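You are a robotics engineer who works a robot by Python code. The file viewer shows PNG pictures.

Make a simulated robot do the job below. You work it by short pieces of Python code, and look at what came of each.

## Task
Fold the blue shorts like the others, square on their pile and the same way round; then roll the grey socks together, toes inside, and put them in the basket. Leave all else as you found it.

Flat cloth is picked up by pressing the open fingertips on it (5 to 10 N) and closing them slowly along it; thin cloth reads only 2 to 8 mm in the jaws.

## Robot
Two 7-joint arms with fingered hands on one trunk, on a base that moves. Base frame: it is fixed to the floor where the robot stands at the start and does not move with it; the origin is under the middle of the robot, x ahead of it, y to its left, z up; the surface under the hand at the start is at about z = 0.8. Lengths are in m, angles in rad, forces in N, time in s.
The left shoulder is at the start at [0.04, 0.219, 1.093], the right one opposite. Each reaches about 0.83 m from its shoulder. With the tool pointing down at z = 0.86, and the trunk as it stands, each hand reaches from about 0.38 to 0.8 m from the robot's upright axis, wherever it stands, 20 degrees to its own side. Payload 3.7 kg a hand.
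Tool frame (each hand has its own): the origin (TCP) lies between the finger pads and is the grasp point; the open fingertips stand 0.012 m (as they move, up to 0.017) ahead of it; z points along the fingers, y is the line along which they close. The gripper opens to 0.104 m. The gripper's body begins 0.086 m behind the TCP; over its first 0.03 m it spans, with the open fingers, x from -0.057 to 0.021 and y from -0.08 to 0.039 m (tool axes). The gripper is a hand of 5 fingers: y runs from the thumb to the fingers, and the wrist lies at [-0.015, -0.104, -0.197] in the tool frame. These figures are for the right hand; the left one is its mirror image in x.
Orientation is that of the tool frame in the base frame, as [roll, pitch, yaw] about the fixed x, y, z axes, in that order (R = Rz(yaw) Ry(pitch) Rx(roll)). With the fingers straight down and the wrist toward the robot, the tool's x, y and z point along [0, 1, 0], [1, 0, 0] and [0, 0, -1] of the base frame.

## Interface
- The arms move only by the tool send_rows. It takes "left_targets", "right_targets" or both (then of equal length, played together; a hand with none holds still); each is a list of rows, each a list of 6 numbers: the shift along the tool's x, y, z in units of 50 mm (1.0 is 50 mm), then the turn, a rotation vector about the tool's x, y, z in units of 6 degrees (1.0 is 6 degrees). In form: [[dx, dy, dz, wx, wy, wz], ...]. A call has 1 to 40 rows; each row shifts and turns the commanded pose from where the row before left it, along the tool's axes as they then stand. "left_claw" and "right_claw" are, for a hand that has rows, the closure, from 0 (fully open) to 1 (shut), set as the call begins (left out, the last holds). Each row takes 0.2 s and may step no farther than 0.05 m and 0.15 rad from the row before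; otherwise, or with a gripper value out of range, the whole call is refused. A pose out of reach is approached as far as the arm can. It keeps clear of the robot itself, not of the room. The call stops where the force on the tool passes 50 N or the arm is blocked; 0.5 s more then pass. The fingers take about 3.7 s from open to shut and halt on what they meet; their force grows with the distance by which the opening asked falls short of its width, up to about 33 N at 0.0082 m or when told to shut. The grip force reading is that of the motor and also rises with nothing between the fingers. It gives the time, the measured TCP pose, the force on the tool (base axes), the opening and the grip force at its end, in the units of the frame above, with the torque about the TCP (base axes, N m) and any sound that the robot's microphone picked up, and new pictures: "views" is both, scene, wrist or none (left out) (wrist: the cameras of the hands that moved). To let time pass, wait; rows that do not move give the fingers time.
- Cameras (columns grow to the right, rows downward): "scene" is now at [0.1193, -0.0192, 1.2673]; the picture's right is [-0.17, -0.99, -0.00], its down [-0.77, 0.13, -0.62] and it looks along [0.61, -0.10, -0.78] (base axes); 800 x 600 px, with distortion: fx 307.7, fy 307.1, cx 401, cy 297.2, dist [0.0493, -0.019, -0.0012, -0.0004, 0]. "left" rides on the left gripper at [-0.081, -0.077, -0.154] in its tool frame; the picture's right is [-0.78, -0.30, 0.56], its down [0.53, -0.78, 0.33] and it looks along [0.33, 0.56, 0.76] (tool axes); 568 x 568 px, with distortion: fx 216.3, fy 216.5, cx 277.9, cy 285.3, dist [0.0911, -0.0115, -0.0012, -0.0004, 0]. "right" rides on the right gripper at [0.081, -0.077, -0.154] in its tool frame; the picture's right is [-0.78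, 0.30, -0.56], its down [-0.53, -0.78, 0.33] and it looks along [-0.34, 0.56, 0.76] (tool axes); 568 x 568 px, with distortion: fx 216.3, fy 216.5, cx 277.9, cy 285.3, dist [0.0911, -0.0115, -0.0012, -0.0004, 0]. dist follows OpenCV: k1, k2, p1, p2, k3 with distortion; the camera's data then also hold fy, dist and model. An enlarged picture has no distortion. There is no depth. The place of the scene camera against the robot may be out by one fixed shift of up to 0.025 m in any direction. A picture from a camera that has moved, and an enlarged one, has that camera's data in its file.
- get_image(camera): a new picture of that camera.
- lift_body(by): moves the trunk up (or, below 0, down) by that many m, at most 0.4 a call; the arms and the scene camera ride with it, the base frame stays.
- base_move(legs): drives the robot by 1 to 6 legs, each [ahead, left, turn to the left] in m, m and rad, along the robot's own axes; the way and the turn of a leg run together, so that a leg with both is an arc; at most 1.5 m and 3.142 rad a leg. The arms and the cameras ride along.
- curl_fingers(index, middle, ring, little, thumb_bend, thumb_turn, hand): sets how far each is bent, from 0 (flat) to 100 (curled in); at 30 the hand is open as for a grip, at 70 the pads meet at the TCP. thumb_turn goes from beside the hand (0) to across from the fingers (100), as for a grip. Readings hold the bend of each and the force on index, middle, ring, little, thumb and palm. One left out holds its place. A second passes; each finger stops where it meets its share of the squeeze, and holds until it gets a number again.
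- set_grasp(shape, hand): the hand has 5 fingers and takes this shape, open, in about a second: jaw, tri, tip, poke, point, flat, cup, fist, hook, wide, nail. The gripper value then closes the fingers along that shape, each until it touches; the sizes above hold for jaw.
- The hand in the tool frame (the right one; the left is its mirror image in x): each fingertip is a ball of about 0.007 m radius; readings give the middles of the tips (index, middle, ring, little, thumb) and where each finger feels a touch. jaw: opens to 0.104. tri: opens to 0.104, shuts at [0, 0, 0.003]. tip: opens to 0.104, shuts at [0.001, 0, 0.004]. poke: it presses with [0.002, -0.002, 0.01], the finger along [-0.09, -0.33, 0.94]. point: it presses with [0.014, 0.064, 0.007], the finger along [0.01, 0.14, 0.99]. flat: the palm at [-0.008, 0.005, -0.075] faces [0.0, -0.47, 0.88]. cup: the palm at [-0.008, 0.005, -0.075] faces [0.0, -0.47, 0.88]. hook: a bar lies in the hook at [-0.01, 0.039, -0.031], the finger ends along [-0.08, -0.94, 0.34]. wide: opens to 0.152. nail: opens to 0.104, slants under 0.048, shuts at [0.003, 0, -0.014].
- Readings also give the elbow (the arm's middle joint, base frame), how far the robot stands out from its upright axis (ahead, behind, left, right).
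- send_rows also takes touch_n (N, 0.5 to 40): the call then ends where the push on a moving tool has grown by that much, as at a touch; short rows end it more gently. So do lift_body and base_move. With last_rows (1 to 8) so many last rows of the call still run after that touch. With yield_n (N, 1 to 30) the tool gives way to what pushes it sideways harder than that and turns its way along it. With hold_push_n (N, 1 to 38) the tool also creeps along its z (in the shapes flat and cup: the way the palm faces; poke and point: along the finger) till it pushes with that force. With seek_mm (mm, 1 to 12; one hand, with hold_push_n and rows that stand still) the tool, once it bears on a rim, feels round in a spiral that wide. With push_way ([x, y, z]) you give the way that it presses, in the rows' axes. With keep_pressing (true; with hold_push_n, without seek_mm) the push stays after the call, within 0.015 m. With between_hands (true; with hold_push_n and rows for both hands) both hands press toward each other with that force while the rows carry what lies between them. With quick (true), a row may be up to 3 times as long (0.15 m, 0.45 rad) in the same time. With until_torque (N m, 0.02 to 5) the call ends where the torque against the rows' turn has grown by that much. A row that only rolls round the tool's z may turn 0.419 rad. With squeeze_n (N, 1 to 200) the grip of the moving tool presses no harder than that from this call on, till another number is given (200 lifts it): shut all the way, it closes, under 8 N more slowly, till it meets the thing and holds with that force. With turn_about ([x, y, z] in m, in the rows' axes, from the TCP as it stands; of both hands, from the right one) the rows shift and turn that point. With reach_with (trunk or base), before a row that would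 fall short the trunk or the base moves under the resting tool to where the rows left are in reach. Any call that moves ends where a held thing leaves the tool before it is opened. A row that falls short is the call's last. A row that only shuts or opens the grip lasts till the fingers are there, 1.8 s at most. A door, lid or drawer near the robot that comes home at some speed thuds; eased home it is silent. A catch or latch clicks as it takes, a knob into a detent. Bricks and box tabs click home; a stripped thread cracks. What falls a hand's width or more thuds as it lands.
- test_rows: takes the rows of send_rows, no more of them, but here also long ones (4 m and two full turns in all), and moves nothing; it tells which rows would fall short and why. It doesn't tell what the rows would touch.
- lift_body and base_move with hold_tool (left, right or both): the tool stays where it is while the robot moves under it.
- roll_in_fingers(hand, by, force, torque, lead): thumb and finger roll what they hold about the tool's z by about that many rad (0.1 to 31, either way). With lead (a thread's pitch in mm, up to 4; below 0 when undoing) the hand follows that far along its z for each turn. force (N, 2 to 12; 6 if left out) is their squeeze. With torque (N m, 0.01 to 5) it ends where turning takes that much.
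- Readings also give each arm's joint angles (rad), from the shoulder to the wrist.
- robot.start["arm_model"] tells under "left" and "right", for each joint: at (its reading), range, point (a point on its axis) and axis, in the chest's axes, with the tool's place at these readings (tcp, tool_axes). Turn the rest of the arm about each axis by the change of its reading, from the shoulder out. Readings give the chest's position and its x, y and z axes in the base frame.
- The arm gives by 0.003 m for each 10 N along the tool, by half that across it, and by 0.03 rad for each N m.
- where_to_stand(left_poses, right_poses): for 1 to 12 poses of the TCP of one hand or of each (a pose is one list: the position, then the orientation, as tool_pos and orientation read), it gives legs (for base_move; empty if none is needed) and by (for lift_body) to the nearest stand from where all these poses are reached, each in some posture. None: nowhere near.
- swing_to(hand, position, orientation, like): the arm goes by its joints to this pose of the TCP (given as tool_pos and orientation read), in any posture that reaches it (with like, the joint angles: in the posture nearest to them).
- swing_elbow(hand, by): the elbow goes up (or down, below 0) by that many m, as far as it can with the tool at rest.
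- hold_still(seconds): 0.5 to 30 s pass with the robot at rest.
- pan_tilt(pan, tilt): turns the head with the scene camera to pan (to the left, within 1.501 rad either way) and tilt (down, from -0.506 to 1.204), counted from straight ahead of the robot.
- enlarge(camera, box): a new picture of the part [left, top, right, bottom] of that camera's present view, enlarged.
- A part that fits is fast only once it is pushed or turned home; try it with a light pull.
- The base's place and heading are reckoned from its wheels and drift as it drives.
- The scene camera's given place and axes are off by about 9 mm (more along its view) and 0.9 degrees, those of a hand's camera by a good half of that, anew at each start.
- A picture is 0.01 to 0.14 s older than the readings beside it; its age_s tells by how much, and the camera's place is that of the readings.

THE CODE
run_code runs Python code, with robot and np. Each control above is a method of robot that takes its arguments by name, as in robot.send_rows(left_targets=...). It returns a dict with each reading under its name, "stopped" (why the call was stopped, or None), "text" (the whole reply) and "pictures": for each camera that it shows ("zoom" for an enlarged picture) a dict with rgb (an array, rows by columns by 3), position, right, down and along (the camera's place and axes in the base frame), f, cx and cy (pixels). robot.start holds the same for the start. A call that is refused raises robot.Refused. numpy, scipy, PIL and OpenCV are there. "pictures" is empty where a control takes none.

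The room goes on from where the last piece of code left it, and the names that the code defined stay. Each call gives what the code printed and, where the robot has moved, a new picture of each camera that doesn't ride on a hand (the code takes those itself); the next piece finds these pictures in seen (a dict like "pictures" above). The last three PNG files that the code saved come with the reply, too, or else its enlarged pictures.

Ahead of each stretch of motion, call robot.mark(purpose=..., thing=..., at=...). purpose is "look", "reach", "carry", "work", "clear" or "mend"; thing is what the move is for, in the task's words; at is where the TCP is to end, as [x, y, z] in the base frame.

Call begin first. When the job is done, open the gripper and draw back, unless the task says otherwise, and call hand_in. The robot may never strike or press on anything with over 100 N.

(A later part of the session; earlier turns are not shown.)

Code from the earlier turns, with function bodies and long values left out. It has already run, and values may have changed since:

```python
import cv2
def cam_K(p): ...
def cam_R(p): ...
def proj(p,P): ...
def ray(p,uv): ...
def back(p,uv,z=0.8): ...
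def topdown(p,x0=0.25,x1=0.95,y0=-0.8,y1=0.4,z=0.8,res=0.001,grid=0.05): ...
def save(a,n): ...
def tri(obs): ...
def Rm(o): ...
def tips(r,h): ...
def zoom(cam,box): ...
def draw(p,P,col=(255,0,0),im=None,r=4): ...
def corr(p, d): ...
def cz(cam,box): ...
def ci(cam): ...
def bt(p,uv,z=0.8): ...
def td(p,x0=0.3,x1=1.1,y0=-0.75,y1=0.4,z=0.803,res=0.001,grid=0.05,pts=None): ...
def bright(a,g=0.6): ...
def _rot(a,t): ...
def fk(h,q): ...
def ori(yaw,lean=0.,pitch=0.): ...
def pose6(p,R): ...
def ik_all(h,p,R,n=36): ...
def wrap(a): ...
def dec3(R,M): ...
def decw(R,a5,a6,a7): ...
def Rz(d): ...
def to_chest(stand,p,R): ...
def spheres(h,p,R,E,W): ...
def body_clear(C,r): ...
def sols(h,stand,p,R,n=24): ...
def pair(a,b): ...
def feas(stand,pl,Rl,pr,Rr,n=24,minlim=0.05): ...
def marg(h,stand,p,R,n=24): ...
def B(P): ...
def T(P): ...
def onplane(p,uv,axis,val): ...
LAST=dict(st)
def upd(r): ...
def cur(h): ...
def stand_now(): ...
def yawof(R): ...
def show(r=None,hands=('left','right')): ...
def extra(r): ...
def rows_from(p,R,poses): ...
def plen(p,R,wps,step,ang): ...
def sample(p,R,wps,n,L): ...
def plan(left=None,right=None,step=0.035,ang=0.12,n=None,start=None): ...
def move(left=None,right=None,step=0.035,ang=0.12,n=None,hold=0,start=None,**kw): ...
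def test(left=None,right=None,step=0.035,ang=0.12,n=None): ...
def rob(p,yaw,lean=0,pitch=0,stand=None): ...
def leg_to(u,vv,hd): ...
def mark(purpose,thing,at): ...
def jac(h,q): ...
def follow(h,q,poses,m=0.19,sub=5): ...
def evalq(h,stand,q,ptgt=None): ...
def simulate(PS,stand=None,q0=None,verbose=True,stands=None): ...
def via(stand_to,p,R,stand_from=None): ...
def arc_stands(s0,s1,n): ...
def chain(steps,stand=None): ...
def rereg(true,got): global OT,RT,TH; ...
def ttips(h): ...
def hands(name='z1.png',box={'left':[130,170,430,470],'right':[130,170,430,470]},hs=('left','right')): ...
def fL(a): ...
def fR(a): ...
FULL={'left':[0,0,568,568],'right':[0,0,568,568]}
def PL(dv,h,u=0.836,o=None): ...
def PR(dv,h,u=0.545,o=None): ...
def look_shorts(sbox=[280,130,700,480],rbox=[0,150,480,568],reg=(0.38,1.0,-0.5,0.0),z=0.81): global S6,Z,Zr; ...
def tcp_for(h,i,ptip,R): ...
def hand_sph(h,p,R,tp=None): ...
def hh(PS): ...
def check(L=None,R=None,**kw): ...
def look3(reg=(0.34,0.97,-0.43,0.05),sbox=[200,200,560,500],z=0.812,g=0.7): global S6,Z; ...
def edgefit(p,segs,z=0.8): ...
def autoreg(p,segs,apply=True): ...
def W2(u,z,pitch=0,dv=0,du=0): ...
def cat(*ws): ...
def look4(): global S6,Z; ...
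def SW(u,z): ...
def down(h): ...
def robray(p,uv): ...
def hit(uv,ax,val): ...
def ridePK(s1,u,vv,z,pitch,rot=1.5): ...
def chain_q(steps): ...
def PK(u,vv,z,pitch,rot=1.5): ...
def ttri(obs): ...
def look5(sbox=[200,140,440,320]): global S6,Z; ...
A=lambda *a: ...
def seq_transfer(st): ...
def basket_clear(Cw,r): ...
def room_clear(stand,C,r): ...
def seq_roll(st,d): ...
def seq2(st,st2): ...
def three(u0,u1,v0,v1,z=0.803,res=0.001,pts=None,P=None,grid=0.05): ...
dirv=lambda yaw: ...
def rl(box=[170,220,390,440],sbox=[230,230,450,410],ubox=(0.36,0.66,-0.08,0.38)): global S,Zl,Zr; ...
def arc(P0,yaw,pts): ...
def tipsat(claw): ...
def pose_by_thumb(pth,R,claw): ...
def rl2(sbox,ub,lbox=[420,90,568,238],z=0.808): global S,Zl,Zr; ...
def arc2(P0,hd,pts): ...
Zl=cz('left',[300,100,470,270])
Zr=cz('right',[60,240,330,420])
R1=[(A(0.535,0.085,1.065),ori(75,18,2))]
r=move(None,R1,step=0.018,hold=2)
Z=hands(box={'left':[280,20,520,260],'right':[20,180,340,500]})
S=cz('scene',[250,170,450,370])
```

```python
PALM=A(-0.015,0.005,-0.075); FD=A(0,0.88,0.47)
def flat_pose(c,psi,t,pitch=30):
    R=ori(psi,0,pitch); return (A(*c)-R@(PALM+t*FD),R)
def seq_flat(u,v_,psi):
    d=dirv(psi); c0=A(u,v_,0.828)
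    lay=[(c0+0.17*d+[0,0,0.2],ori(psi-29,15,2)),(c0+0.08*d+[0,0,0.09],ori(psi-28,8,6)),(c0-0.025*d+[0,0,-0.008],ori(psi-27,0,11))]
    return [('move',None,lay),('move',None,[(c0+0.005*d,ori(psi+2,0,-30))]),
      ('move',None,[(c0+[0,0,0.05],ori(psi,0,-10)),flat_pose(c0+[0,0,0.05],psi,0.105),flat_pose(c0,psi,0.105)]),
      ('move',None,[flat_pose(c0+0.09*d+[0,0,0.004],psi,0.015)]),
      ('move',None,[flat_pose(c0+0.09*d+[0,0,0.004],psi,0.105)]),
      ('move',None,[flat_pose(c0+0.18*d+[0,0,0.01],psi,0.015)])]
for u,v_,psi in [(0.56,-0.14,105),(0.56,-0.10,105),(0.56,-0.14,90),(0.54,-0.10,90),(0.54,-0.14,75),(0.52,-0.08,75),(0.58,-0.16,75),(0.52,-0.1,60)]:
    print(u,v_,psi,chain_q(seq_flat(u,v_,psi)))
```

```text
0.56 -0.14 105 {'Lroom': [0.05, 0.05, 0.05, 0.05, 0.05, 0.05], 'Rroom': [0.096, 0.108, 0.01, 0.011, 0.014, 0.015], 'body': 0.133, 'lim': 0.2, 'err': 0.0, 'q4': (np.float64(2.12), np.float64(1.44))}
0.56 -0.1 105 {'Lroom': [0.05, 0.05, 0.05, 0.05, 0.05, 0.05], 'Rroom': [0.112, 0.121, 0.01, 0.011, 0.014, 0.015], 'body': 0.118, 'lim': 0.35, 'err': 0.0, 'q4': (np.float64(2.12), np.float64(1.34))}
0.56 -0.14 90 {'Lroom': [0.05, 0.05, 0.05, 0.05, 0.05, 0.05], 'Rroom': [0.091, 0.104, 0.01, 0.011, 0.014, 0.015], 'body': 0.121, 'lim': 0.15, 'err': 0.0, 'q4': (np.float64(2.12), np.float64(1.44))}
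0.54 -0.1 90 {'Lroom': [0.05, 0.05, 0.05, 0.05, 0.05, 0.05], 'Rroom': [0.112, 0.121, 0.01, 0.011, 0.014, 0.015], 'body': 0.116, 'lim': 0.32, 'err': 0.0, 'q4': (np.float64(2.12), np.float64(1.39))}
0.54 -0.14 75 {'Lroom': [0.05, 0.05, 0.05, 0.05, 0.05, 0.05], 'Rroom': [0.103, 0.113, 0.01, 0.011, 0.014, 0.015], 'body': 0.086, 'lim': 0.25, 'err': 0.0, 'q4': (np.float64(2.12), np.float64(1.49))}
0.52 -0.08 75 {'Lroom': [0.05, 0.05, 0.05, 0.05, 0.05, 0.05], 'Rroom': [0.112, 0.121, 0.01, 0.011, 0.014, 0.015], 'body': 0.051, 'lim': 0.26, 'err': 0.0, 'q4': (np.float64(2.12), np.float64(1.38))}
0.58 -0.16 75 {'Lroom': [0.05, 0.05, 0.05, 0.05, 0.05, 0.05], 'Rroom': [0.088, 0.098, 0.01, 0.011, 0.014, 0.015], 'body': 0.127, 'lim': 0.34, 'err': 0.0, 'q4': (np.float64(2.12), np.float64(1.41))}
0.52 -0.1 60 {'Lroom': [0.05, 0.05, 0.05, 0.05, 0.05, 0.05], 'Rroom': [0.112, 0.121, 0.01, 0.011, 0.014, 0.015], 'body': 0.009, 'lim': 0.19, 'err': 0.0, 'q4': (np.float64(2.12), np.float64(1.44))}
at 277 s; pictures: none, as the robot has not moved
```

```python
c,q=chain(seq_flat(0.56,-0.11,100))
p,R=flat_pose(A(0.56,-0.11,0.828),100,0.105); print(p, 'wrist',p+R@A(-0.015,-0.104,-0.197),'cam',p+R@A(0.081,-0.077,-0.154),'body',p+R@A(-0.015,-0.08,-0.116))
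print(np.array(LAST['right_fingertips']))
```

```text
move
  sim left  room 0.050 body 0.168 lim 0.72 err 0.000 E [0.001 0.24  0.98 ] q [ 0.23  0.74 -0.26  2.12  0.7  -1.29  0.12]
  sim right room 0.112 body 0.134 lim 0.43 err 0.000 E [ 0.492 -0.547  1.09 ] q [ 0.61  1.14 -1.22  2.05  0.66 -0.47  0.42]
  sim pair 0.131
move
  sim left  room 0.050 body 0.168 lim 0.72 err 0.000 E [0.001 0.24  0.98 ] q [ 0.23  0.74 -0.26  2.12  0.7  -1.29  0.12]
  sim right room 0.121 body 0.146 lim 0.69 err 0.000 E [ 0.566 -0.384  1.097] q [ 1.12  0.66 -1.48  1.72  1.21 -1.32 -0.17]
  sim pair 0.252
move
  sim left  room 0.050 body 0.168 lim 0.72 err 0.000 E [0.001 0.24  0.98 ] q [ 0.23  0.74 -0.26  2.12  0.7  -1.29  0.12]
  sim right room 0.010 body 0.174 lim 0.26 err 0.000 E [ 0.452 -0.553  1.042] q [ 0.24  1.04 -0.9   1.5   2.59 -0.71 -1.99]
  sim pair 0.267
move
  sim left  room 0.050 body 0.168 lim 0.72 err 0.000 E [0.001 0.24  0.98 ] q [ 0.23  0.74 -0.26  2.12  0.7  -1.29  0.12]
  sim right room 0.011 body 0.155 lim 0.32 err 0.000 E [ 0.495 -0.445  1.004] q [ 0.59  0.71 -1.23  1.49  2.31 -0.39 -1.61]
  sim pair 0.263
move
  sim left  room 0.050 body 0.168 lim 0.72 err 0.000 E [0.001 0.24  0.98 ] q [ 0.23  0.74 -0.26  2.12  0.7  -1.29  0.12]
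  sim right room 0.014 body 0.163 lim 0.43 err 0.000 E [ 0.472 -0.508  1.019] q [ 0.41  0.89 -1.05  1.55  2.43 -0.53 -1.79]
  sim pair 0.289
move
  sim left  room 0.050 body 0.168 lim 0.72 err 0.000 E [0.001 0.24  0.98 ] q [ 0.23  0.74 -0.26  2.12  0.7  -1.29  0.12]
  sim right room 0.015 body 0.125 lim 0.47 err 0.000 E [ 0.51  -0.368  1.002] q [ 0.75  0.5  -1.38  1.36  2.25 -0.28 -1.45]
  sim pair 0.182
[ 0.5576 -0.183   0.7571] wrist [ 0.6052 -0.3661  0.8757] cam [ 0.5028 -0.3386  0.852 ] body [ 0.5945 -0.3058  0.8175]
[[ 0.0065  0.0049  0.0044]
 [-0.0109  0.0049  0.0059]
 [-0.0284  0.0012  0.0006]
 [-0.0432  0.0022 -0.0119]
 [-0.0003 -0.0169  0.0045]]
at 277 s; pictures: none, as the robot has not moved
```

```python
R1=[(A(0.572,0.06,1.058),ori(70,17,2)),(A(0.572,0.01,1.02),ori(68,15,3)),(A(0.566,-0.05,0.955),ori(67,11,5)),(A(0.559,-0.105,0.88),ori(66,5,8)),(A(0.555,-0.135,0.835),ori(66,0,11)),(A(0.555,-0.14,0.822),ori(66,0,11))]
check(None,R1,step=0.022)
mark('carry','grey socks',R1[-1][0])
r=move(None,R1,step=0.022); show(r,('right',))
def rl3(sbox=[320,250,500,385],ub=(0.44,0.68,-0.22,0.14),rbox=[100,60,420,420],z=0.806):
    global Zr,S,Zl
    Zr=cz('right',rbox); S=cz('scene',sbox)
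    save(bright(Zr['rgb'],0.75),'z1.png'); save(bright(S['rgb'],0.7),'z2.png')
    save(three(*ub,res=0.0005,P=[S,Zr],grid=0.02,z=z,pts=ttips('right')),'z3.png')
rl3()
```

```text
sim left  room 0.050 body 0.168 lim 0.72 err 0.000 E [0.001 0.24  0.98 ] q [ 0.23  0.74 -0.26  2.12  0.7  -1.29  0.12]
  sim right room 0.107 body 0.124 lim 0.45 err 0.000 E [ 0.481 -0.553  1.081] q [ 0.49  1.13 -1.13  2.13  0.4  -0.58  0.69]
  sim pair 0.150
  hands min 0.148 end 0.323 rows 17
stopped: None t 281.3
right p [ 0.554  -0.1422  0.8232] yaw 66 z [ 0.08  0.17 -0.98] F [ 0.4 -0.5  2.2] w 0.0 gf 11.8 ff [0.1, 0.0, 0.1, 0.0, 0.0, 0.0] 
    elbow [ 0.484 -0.558  1.077] q [0.471, 1.127, -1.119, 2.152, 0.38, -0.602, 0.705]
stand [ 0.126 -0.187 30.831  1.208]
at 281 s; pictures: scene, z1.png, z2.png, z3.png
```

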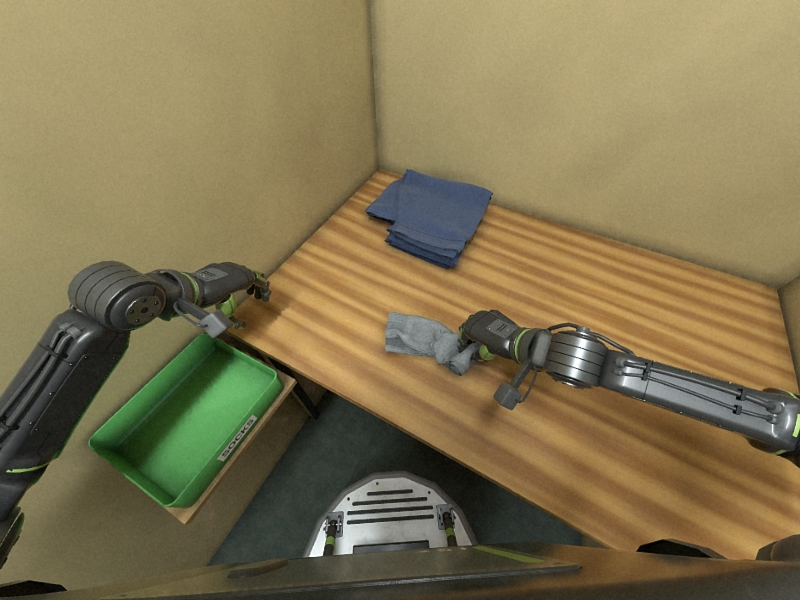

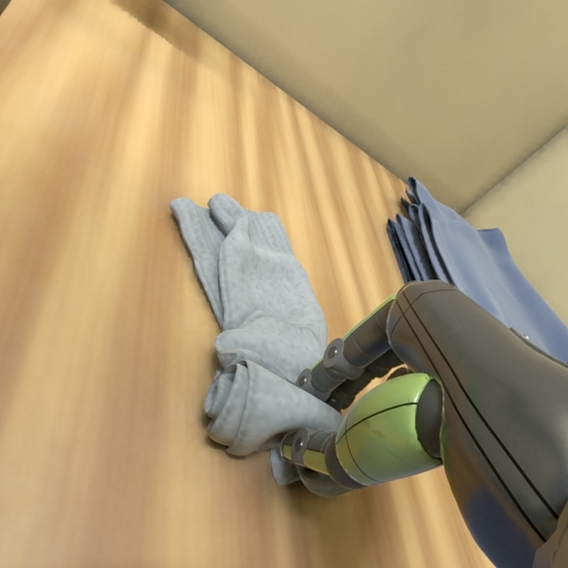

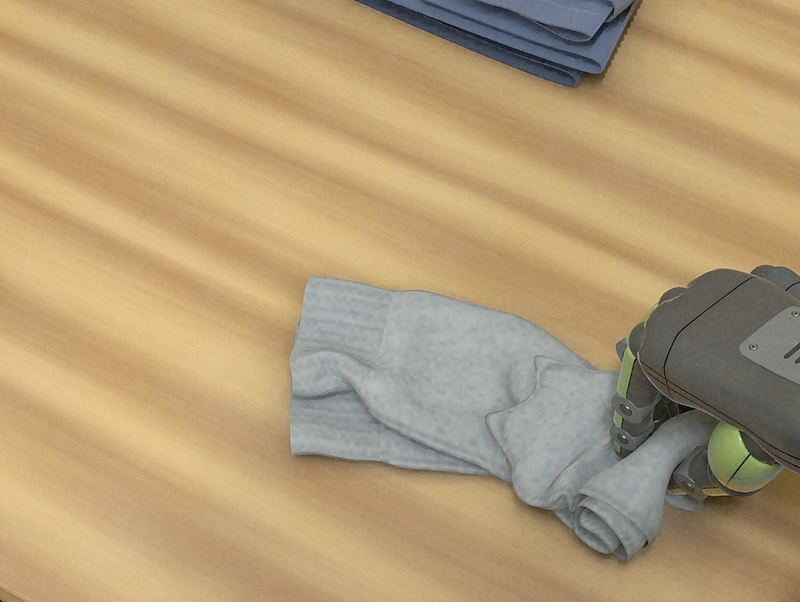

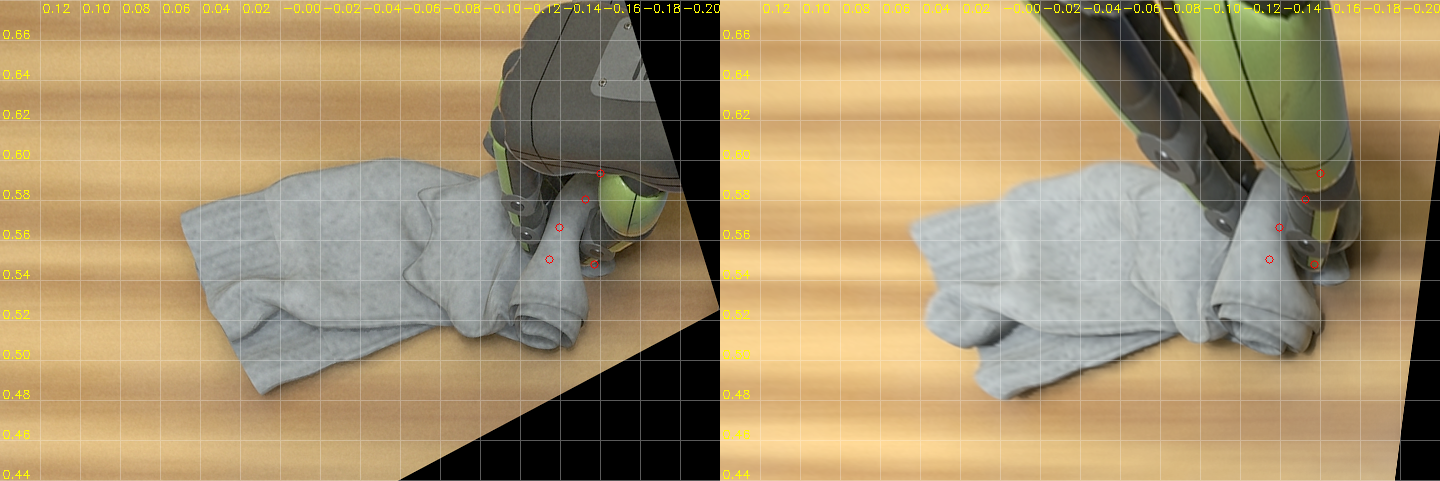

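```python
Za=cz('right',[200,240,350,390]); S2=cz('scene',[430,325,510,385])
save(bright(Za['rgb'],0.65),'z1.png'); save(bright(S2['rgb'],0.65),'z2.png')
Zl=ci('left'); save(bright(Zl['rgb'],0.7),'z3.png')
```

```text
at 281 s; pictures: z1.png, z2.png, z3.png
```

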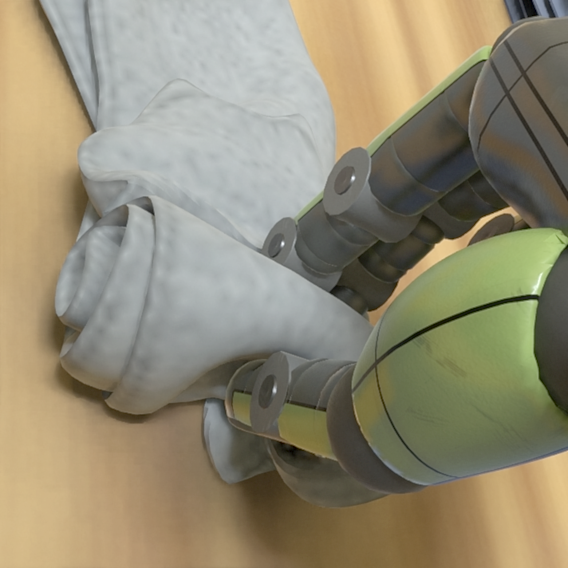

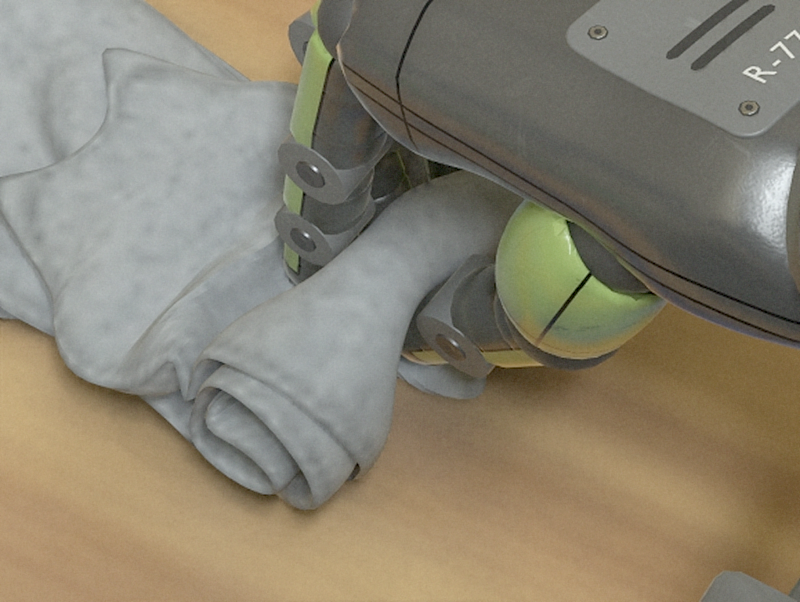

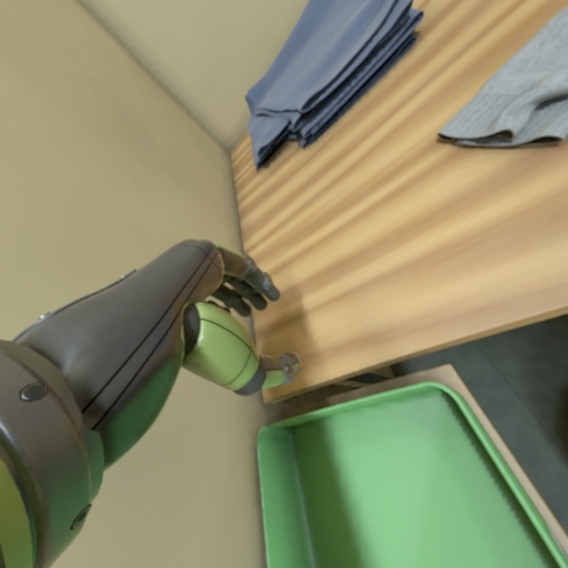

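```python
R1=[(A(0.555,-0.134,0.835),ori(77,0,-3)),(A(0.555,-0.119,0.837),ori(90,0,-22)),(A(0.554,-0.108,0.830),ori(95,0,-30))]
check(None,R1,step=0.012,ang=0.11)
mark('work','grey socks',R1[-1][0])
r=move(None,R1,step=0.012,ang=0.11); show(r,('right',)); print(ttips('right').round(4))
rl3(sbox=[370,285,500,385],ub=(0.46,0.66,-0.20,0.08),rbox=[130,150,400,420],z=0.812)
```

```text
sim left  room 0.050 body 0.167 lim 0.72 err 0.000 E [0.001 0.24  0.98 ] q [ 0.23  0.74 -0.26  2.11  0.7  -1.29  0.12]
  sim right room 0.117 body 0.132 lim 0.65 err 0.000 E [ 0.562 -0.39   1.089] q [ 1.08  0.67 -1.43  1.75  1.17 -1.35 -0.05]
  sim pair 0.243
  hands min 0.236 end 0.236 rows 8
stopped: None t 283.3
right p [ 0.5538 -0.1071  0.8294] yaw 95 z [ 0.04 -0.5  -0.87] F [0.4 0.7 0.1] w 0.0 gf 12.1 ff [0.1, 0.1, 0.0, 0.0, 0.0, 0.0] 
    elbow [ 0.567 -0.392  1.088] q [1.082, 0.656, -1.435, 1.763, 1.164, -1.358, -0.026]
stand [ 0.126 -0.187 30.831  1.209]
[[ 0.5472 -0.1057  0.8231]
 [ 0.5641 -0.1056  0.8226]
 [ 0.581  -0.1055  0.8284]
 [ 0.5962 -0.0954  0.8385]
 [ 0.5546 -0.1248  0.8331]]
at 283 s; pictures: scene, z1.png, z2.png, z3.png
```

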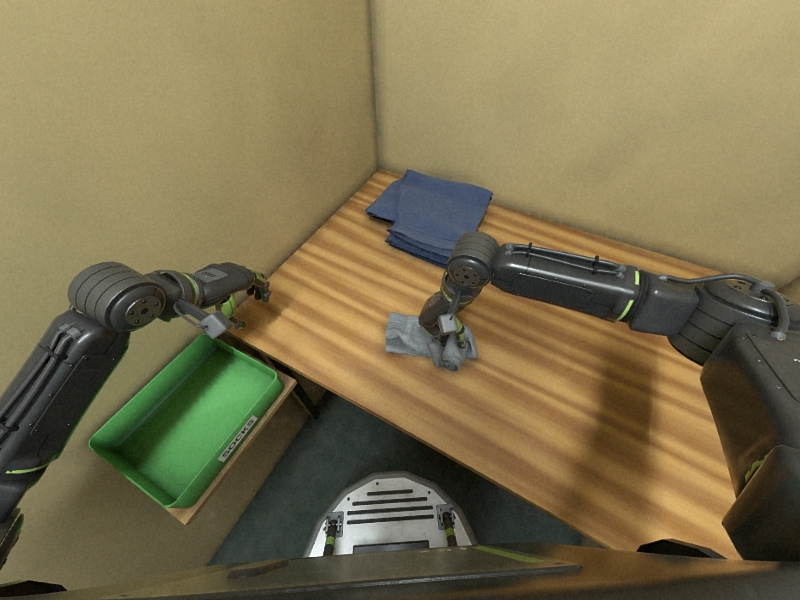

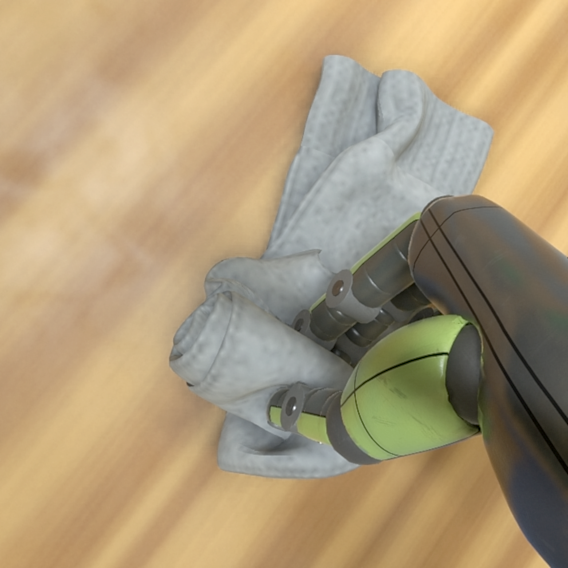

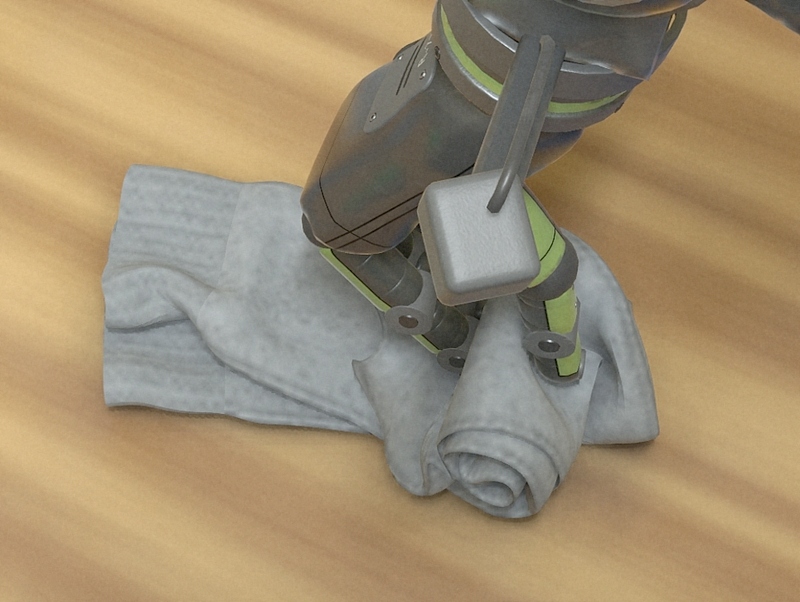

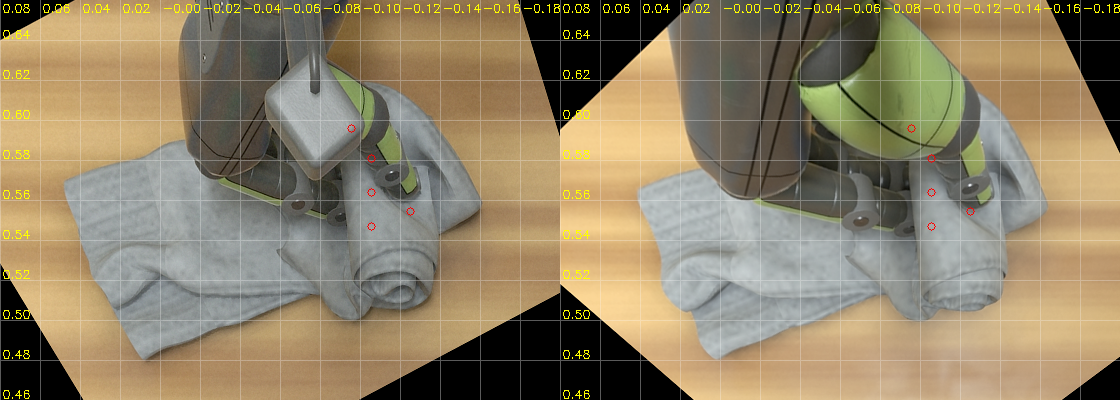

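```python
P1,_=cur('right')
R1=[(P1+[0,0.004,-0.002],ori(95,0,-24)),(P1+[0,0.010,-0.001],ori(95,0,-14))]
r=move(None,R1,n=6,right_claw=0.58); print(r['stopped'])
P2,_=cur('right')
R1=[(P2+[0,0.004,0.02],ori(95,0,-8)),(P2+[0,-0.004,0.045],ori(96,0,4)),(P2+[0.003,-0.05,0.06],ori(98,0,20))]
check(None,R1,step=0.02)
r=move(None,R1,step=0.02,right_claw=0.4); show(r,('right',))
rl3(sbox=[370,285,500,385],ub=(0.46,0.66,-0.20,0.08),rbox=[60,100,380,420],z=0.812)
```

```text
None
  sim left  room 0.050 body 0.167 lim 0.72 err 0.000 E [0.    0.24  0.981] q [ 0.22  0.74 -0.26  2.11  0.7  -1.28  0.12]
  sim right room 0.092 body 0.167 lim 0.84 err 0.000 E [ 0.488 -0.568  1.124] q [ 0.64  1.25 -1.09  1.97  2.02 -0.52 -1.06]
  sim pair 0.285
  hands min 0.285 end 0.330 rows 6
stopped: None t 287.6
right p [ 0.5565 -0.1473  0.8878] yaw 98 z [-0.06  0.34 -0.94] F [ 0.3 -1.1  0.2] w 0.0619 gf 0.1 ff [0.0, 0.0, 0.0, 0.0, 0.0, 0.0] 
    elbow [ 0.493 -0.572  1.121] q [0.639, 1.248, -1.084, 1.99, 1.991, -0.52, -1.019]
stand [ 0.126 -0.187 30.831  1.209]
at 288 s; pictures: scene, z1.png, z2.png, z3.png
```

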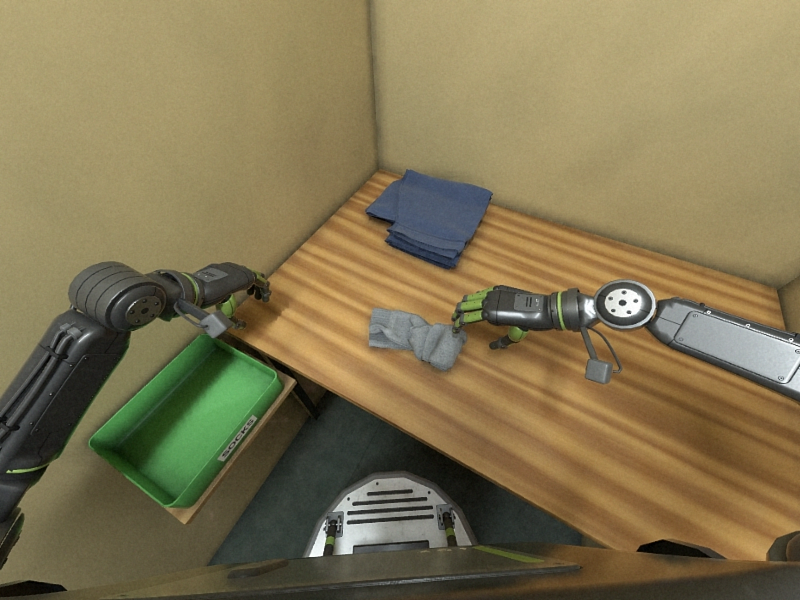

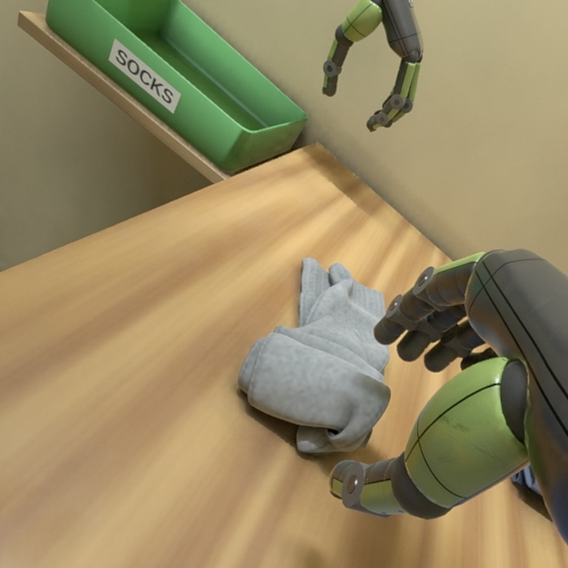

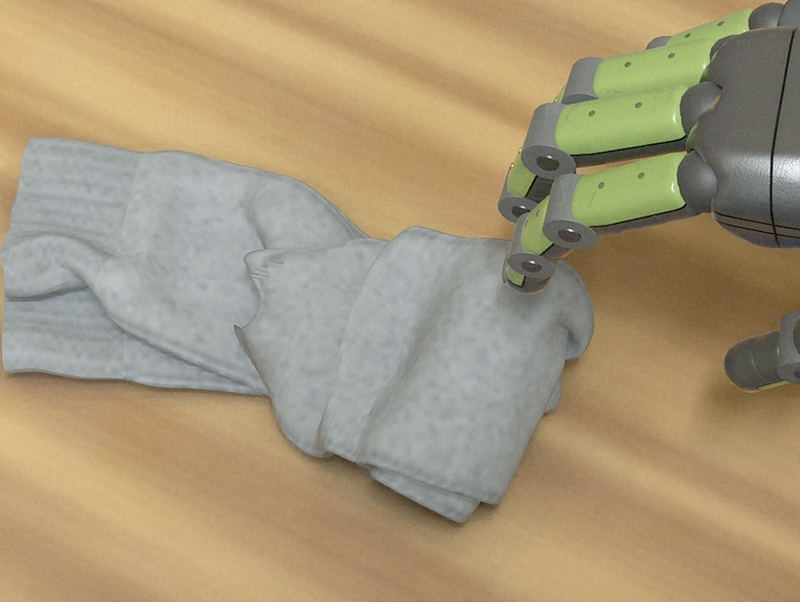

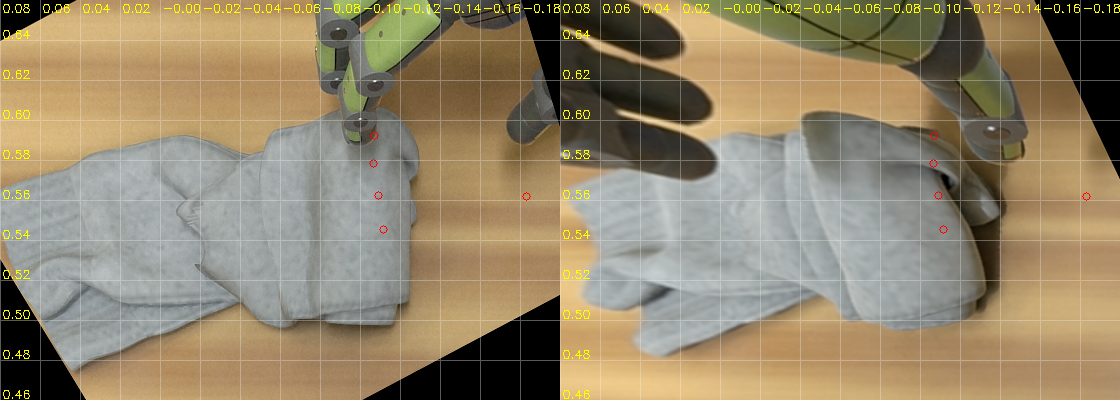

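```python
Za=cz('right',[180,260,300,380]); S2=cz('scene',[405,312,485,378])
save(bright(Za['rgb'],0.65),'z1.png'); save(bright(S2['rgb'],0.65),'z2.png')
print(T(Za['position']),T(S2['position']))
save(np.vstack([three(0.48,0.62,-0.15,0.0,res=0.0004,P=[S2,Za],grid=0.02,z=z) for z in (0.822,0.835)]),'z3.png')
```

```text
[ 0.4942 -0.2895  1.0084] [ 0.2466 -0.1455  1.388 ]
at 288 s; pictures: z1.png, z2.png, z3.png
```

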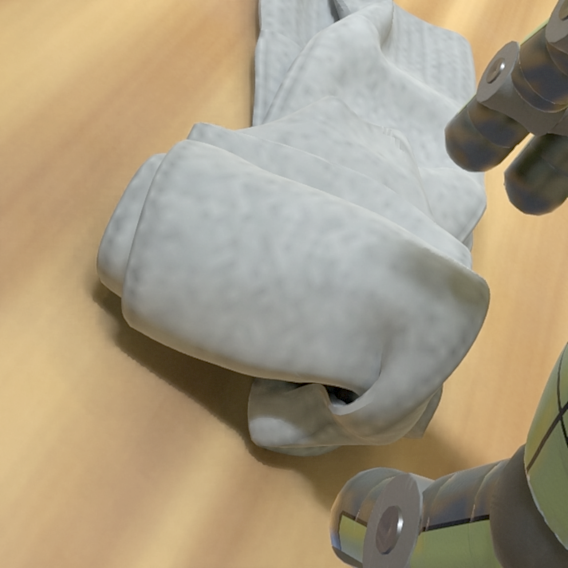

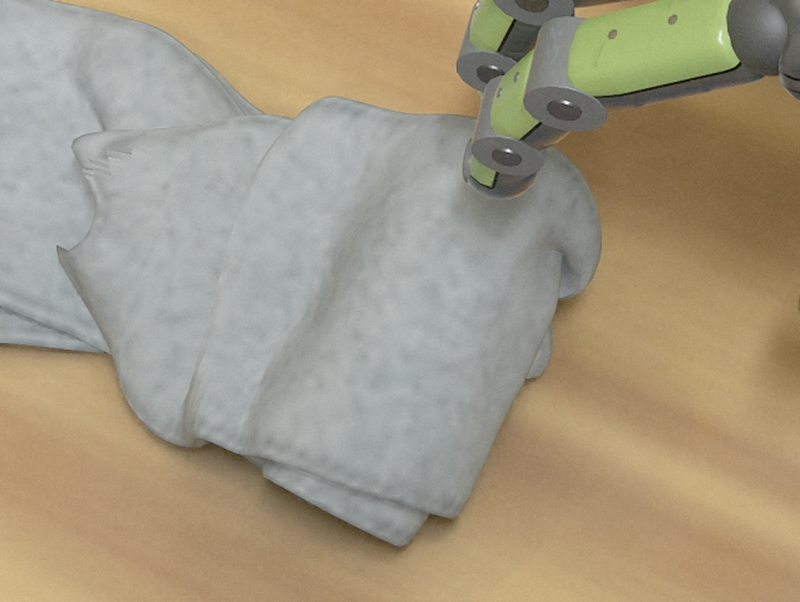

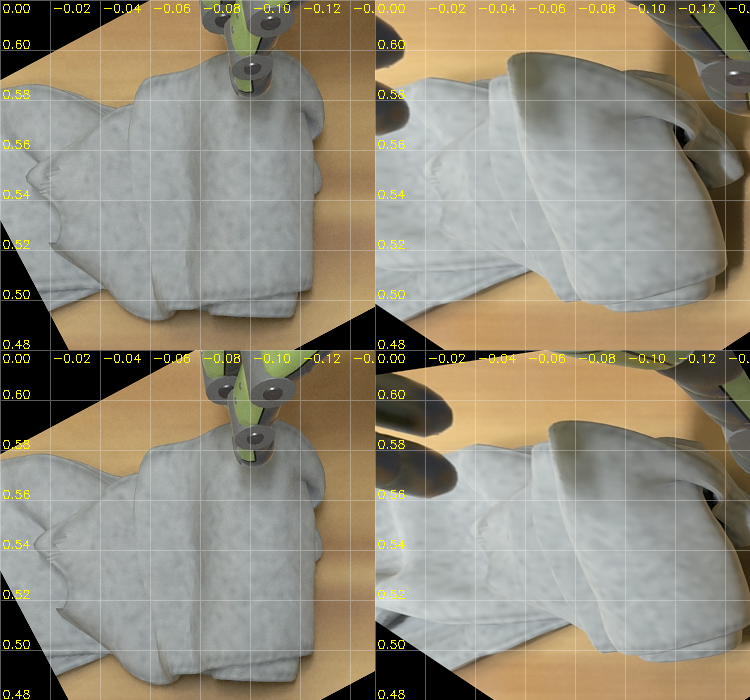

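```python
mark('work','grey socks',A(0.55,-0.18,0.76))
r=upd(robot.set_grasp(shape='flat',hand='right')); print(r['text'][:100]); print(np.array(LAST['right_fingertips']),LAST['right_bend'])
n_=A(0,-0.47,0.88); print([(round(float(n_@(A(*t)-A(-0.008,0.005,-0.075))),4),round(float(FD@(A(*t)-A(-0.008,0.005,-0.075))),4)) for t in LAST['right_fingertips']])
show(r,('right',)); print(ttips('right').round(3))
Zr=cz('right',FULL['right']); save(bright(Zr['rgb'],0.7),'z1.png'); S=cz('scene',[380,220,640,415]); save(bright(S['rgb'],0.7),'z2.png')
```

```text
time: 288.5
left_tool_pos: [0.4322, 0.1824, 0.8992]
left_orientation: [3.067, -0.068, 1.515]
left_fo
[[ 0.0118  0.0951 -0.0225]
 [-0.0099  0.101  -0.0139]
 [-0.0324  0.0953 -0.0223]
 [-0.0532  0.0718 -0.0317]
 [ 0.0469  0.053  -0.0461]] [1.0, 4.0, 3.0, 7.0, 33.0, 14.0]
[(0.0039, 0.104), (0.0086, 0.1132), (0.0039, 0.1042), (0.0067, 0.0791), (0.0029, 0.0558)]
stopped: None t 288.5
right p [ 0.5566 -0.1471  0.8879] yaw 98 z [-0.06  0.34 -0.94] F [ 0.3 -1.   0.2] w 0.0961 gf 0.0 ff [0.0, 0.0, 0.1, 0.0, 0.0, 0.0] 
    elbow [ 0.493 -0.572  1.121] q [0.641, 1.248, -1.084, 1.99, 1.99, -0.522, -1.018]
stand [ 0.126 -0.187 30.831  1.209]
[[ 0.534 -0.068  0.942]
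 [ 0.554 -0.057  0.936]
 [ 0.578 -0.061  0.941]
 [ 0.602 -0.084  0.942]
 [ 0.506 -0.12   0.95 ]]
at 289 s; pictures: scene, z1.png, z2.png
```

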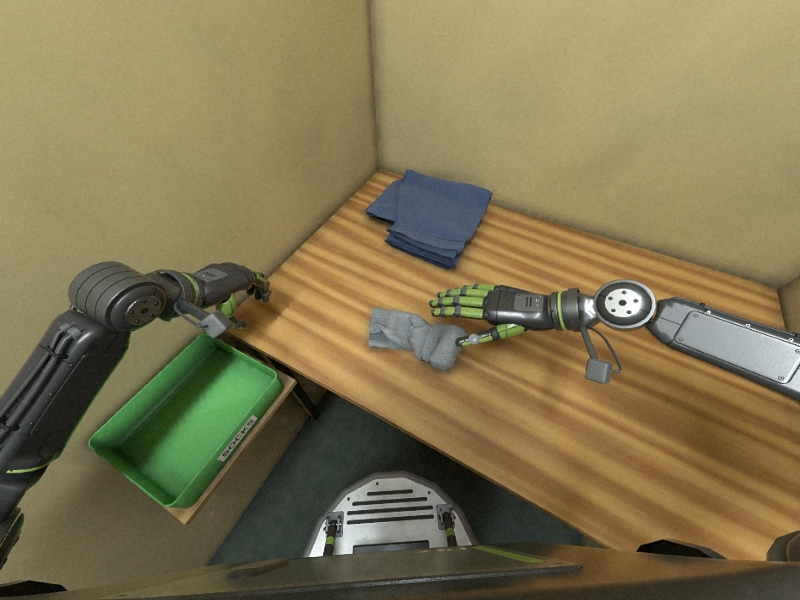

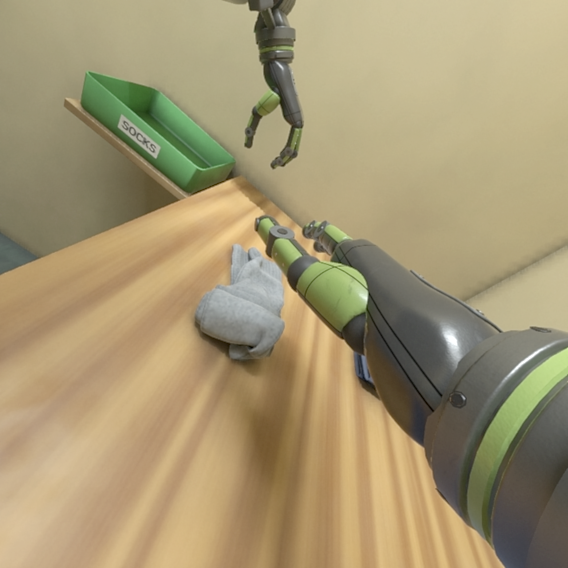

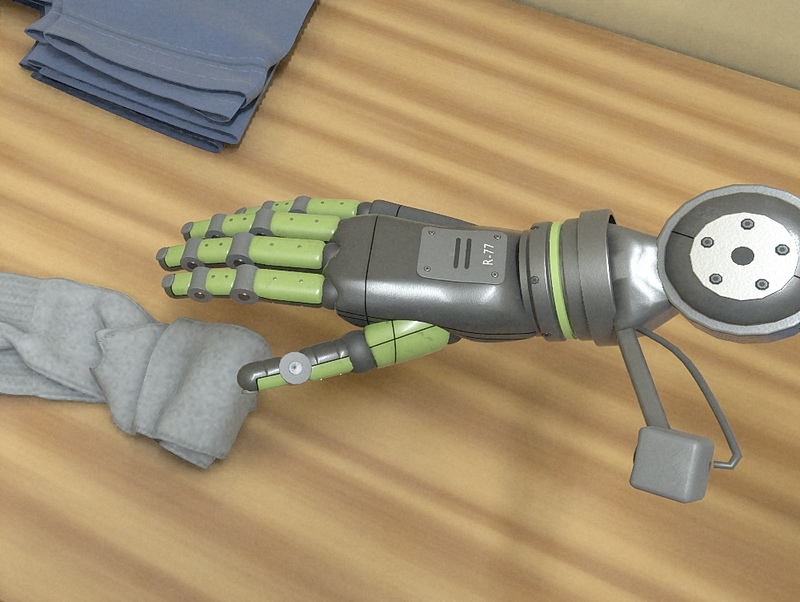

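```python
NP=A(0,-0.47,0.88); PALM=A(-0.012,0.005,-0.075)
def flat_pose(c,psi,t,pitch=28):
    R=ori(psi,0,pitch); return (A(*c)-R@(PALM+t*FD+0.0125*max(t,0)/0.105*NP),R)
c0=A(0.541,-0.104,0.8275); d=dirv(94)
R1=[flat_pose(c0+[0,0,0.05],96,0.098,26),flat_pose(c0+[0,0,0.02],94,0.098),flat_pose(c0,94,0.098)]
R2=[flat_pose(c0+0.04*d+[0,0,0.0015],95,0.058)]
check(None,R1+R2,step=0.025); test(None,R1+R2)
for p,R in R1[-1:]+R2: print('wrist',(p+R@A(-0.015,-0.104,-0.197)).round(3),'cam',(p+R@A(0.081,-0.077,-0.154)).round(3),'tips z',[(p+R@A(*t))[2].round(3) for t in LAST['right_fingertips']])
```

```text
sim left  room 0.050 body 0.167 lim 0.72 err 0.000 E [0.001 0.24  0.981] q [ 0.23  0.74 -0.26  2.11  0.7  -1.28  0.11]
  sim right room 0.025 body 0.139 lim 0.36 err 0.000 E [ 0.468 -0.52   1.025] q [ 0.38  0.93 -1.07  1.68  2.31 -0.35 -1.62]
  sim pair 0.337
  hands min 0.262 end 0.262 rows 9
7 rows: every row is in reach
right fingertips at the last pose, as now bent (base frame): [[0.504, -0.095, 0.832], [0.526, -0.087, 0.827], [0.548, -0.097, 0.832], [0.568, -0.124, 0.83], [0.466, -0.141, 0.833]]
wrist [ 0.562 -0.354  0.896] cam [ 0.463 -0.317  0.871] tips z [np.float64(0.835), np.float64(0.83), np.float64(0.835), np.float64(0.832), np.float64(0.836)]
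wrist [ 0.56  -0.274  0.893] cam [ 0.46  -0.239  0.867] tips z [np.float64(0.832), np.float64(0.827), np.float64(0.832), np.float64(0.829), np.float64(0.833)]
at 289 s; pictures: scene
```

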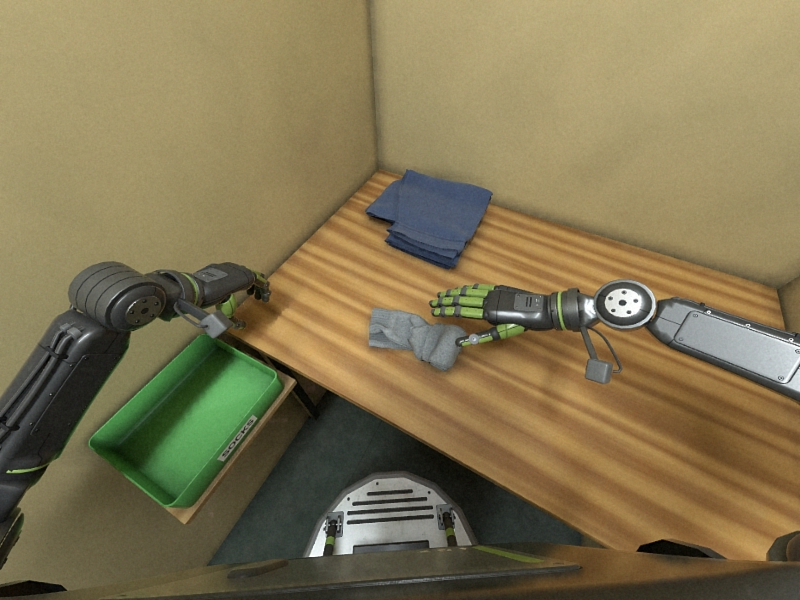

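```python
R1=[flat_pose(c0+[0,0,0.05],96,0.098,26),flat_pose(c0+[0,0,0.02],94,0.098,29),flat_pose(c0,94,0.098,29)]
R2=[flat_pose(c0+0.04*d+[0,0,0.0015],95,0.058,31)]
mark('work','grey socks',R2[-1][0])
r=move(None,R1,step=0.022); show(r,('right',))
def rl4(name=''):
    global Zr,S
    Zr=cz('right',[100,170,380,450]); S=cz('scene',[350,280,510,400])
    return bright(Zr['rgb'],0.7),bright(S['rgb'],0.7)
a1,b1=rl4()
if not r['stopped']:
    r=move(None,R2,step=0.012); show(r,('right',))
a2,b2=rl4()
save(np.hstack([a1,a2]),'z1.png'); save(np.hstack([b1,b2]),'z2.png')
```

```text
stopped: None t 290.2
right p [ 0.5346 -0.1705  0.7701] yaw 94 z [-0.03  0.48 -0.87] F [ 0.8 -1.2  0.7] w 0.0961 gf 0.2 ff [0.0, 0.0, 0.0, 0.1, 0.1, 0.1] 
    elbow [ 0.439 -0.576  1.045] q [0.094, 1.07, -0.812, 1.735, 2.506, -0.463, -1.874]
stand [ 0.126 -0.187 30.831  1.208]
stopped: None t 292.1
right p [ 0.528  -0.0887  0.7661] yaw 95 z [-0.05  0.51 -0.86] F [ 0.3 -1.3  0.2] w 0.0961 gf 0.1 ff [0.1, 0.0, 0.0, 0.0, 0.1, 0.1] 
    elbow [ 0.459 -0.524  1.009] q [0.298, 0.892, -0.976, 1.672, 2.328, -0.387, -1.688]
stand [ 0.126 -0.187 30.831  1.208]
at 292 s; pictures: scene, z1.png, z2.png
```

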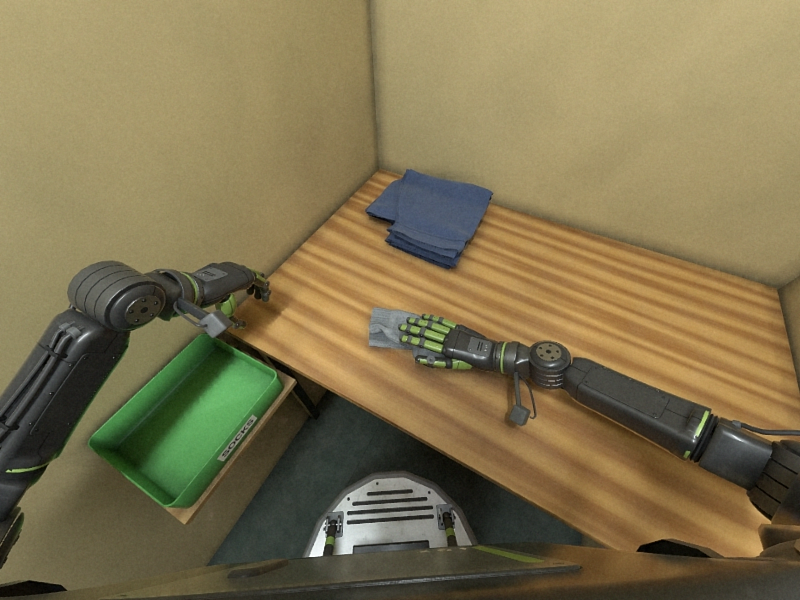

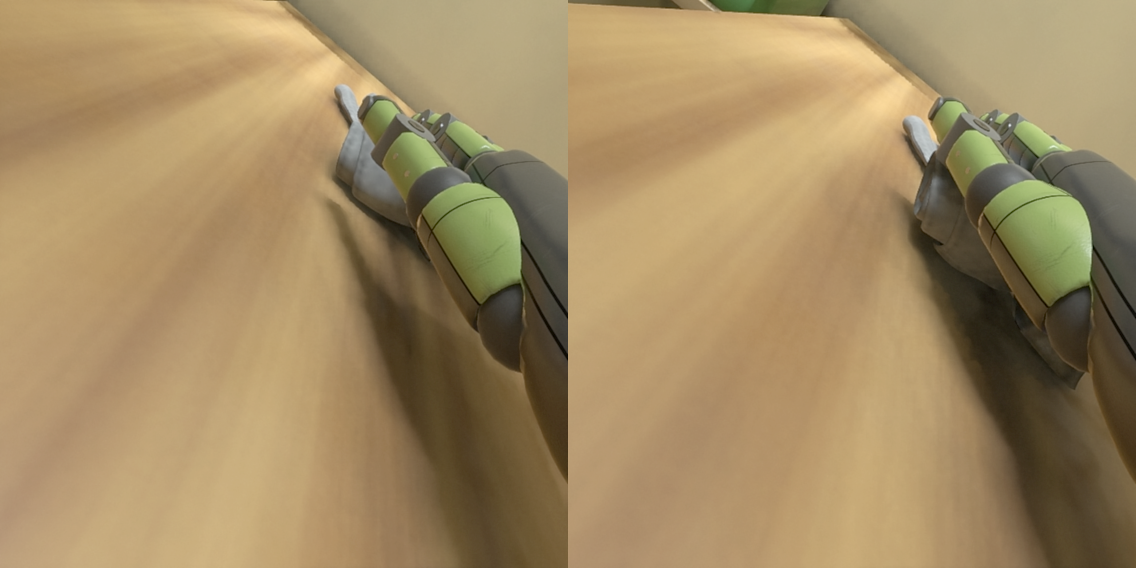

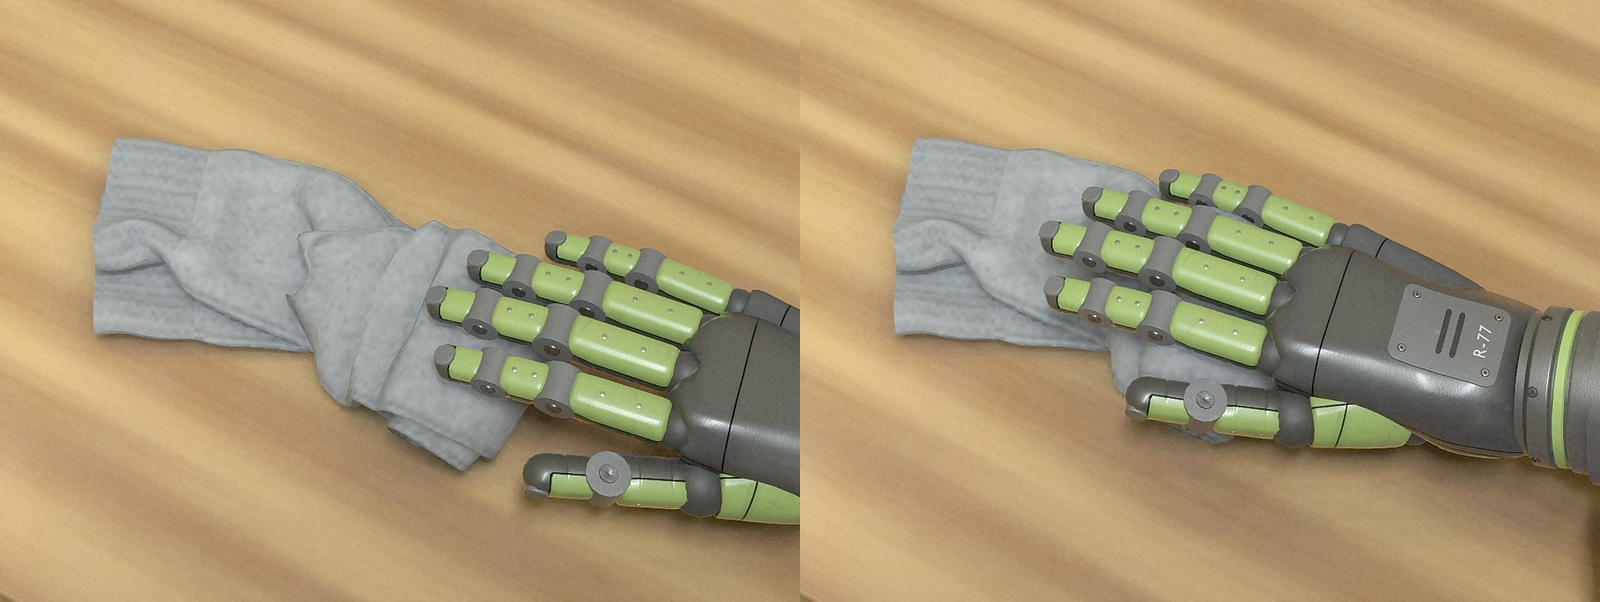

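```python
Za=cz('right',[250,230,370,380]); S2=cz('scene',[395,315,475,380])
save(bright(Za['rgb'],0.5),'z1.png'); save(bright(S2['rgb'],0.6),'z2.png')
print(bt(Zr,(1078-568,388),0.803),bt(Zr,(1015-568,318),0.803),bt(Zr,(1010-568,290),0.803),bt(Zr,(940-568,255),0.803),bt(Zr,(915-568,212),0.806))
save(three(0.46,0.62,-0.18,0.10,res=0.0004,P=[S,Za],grid=0.02,z=0.808),'z3.png')
```

```text
[[ 0.5654 -0.1324  0.803 ]] [[ 0.54   -0.1162  0.803 ]] [[ 0.5413 -0.097   0.803 ]] [[ 0.506  -0.1105  0.803 ]] [[ 0.492  -0.0995  0.806 ]]
at 294 s; pictures: z1.png, z2.png, z3.png
```

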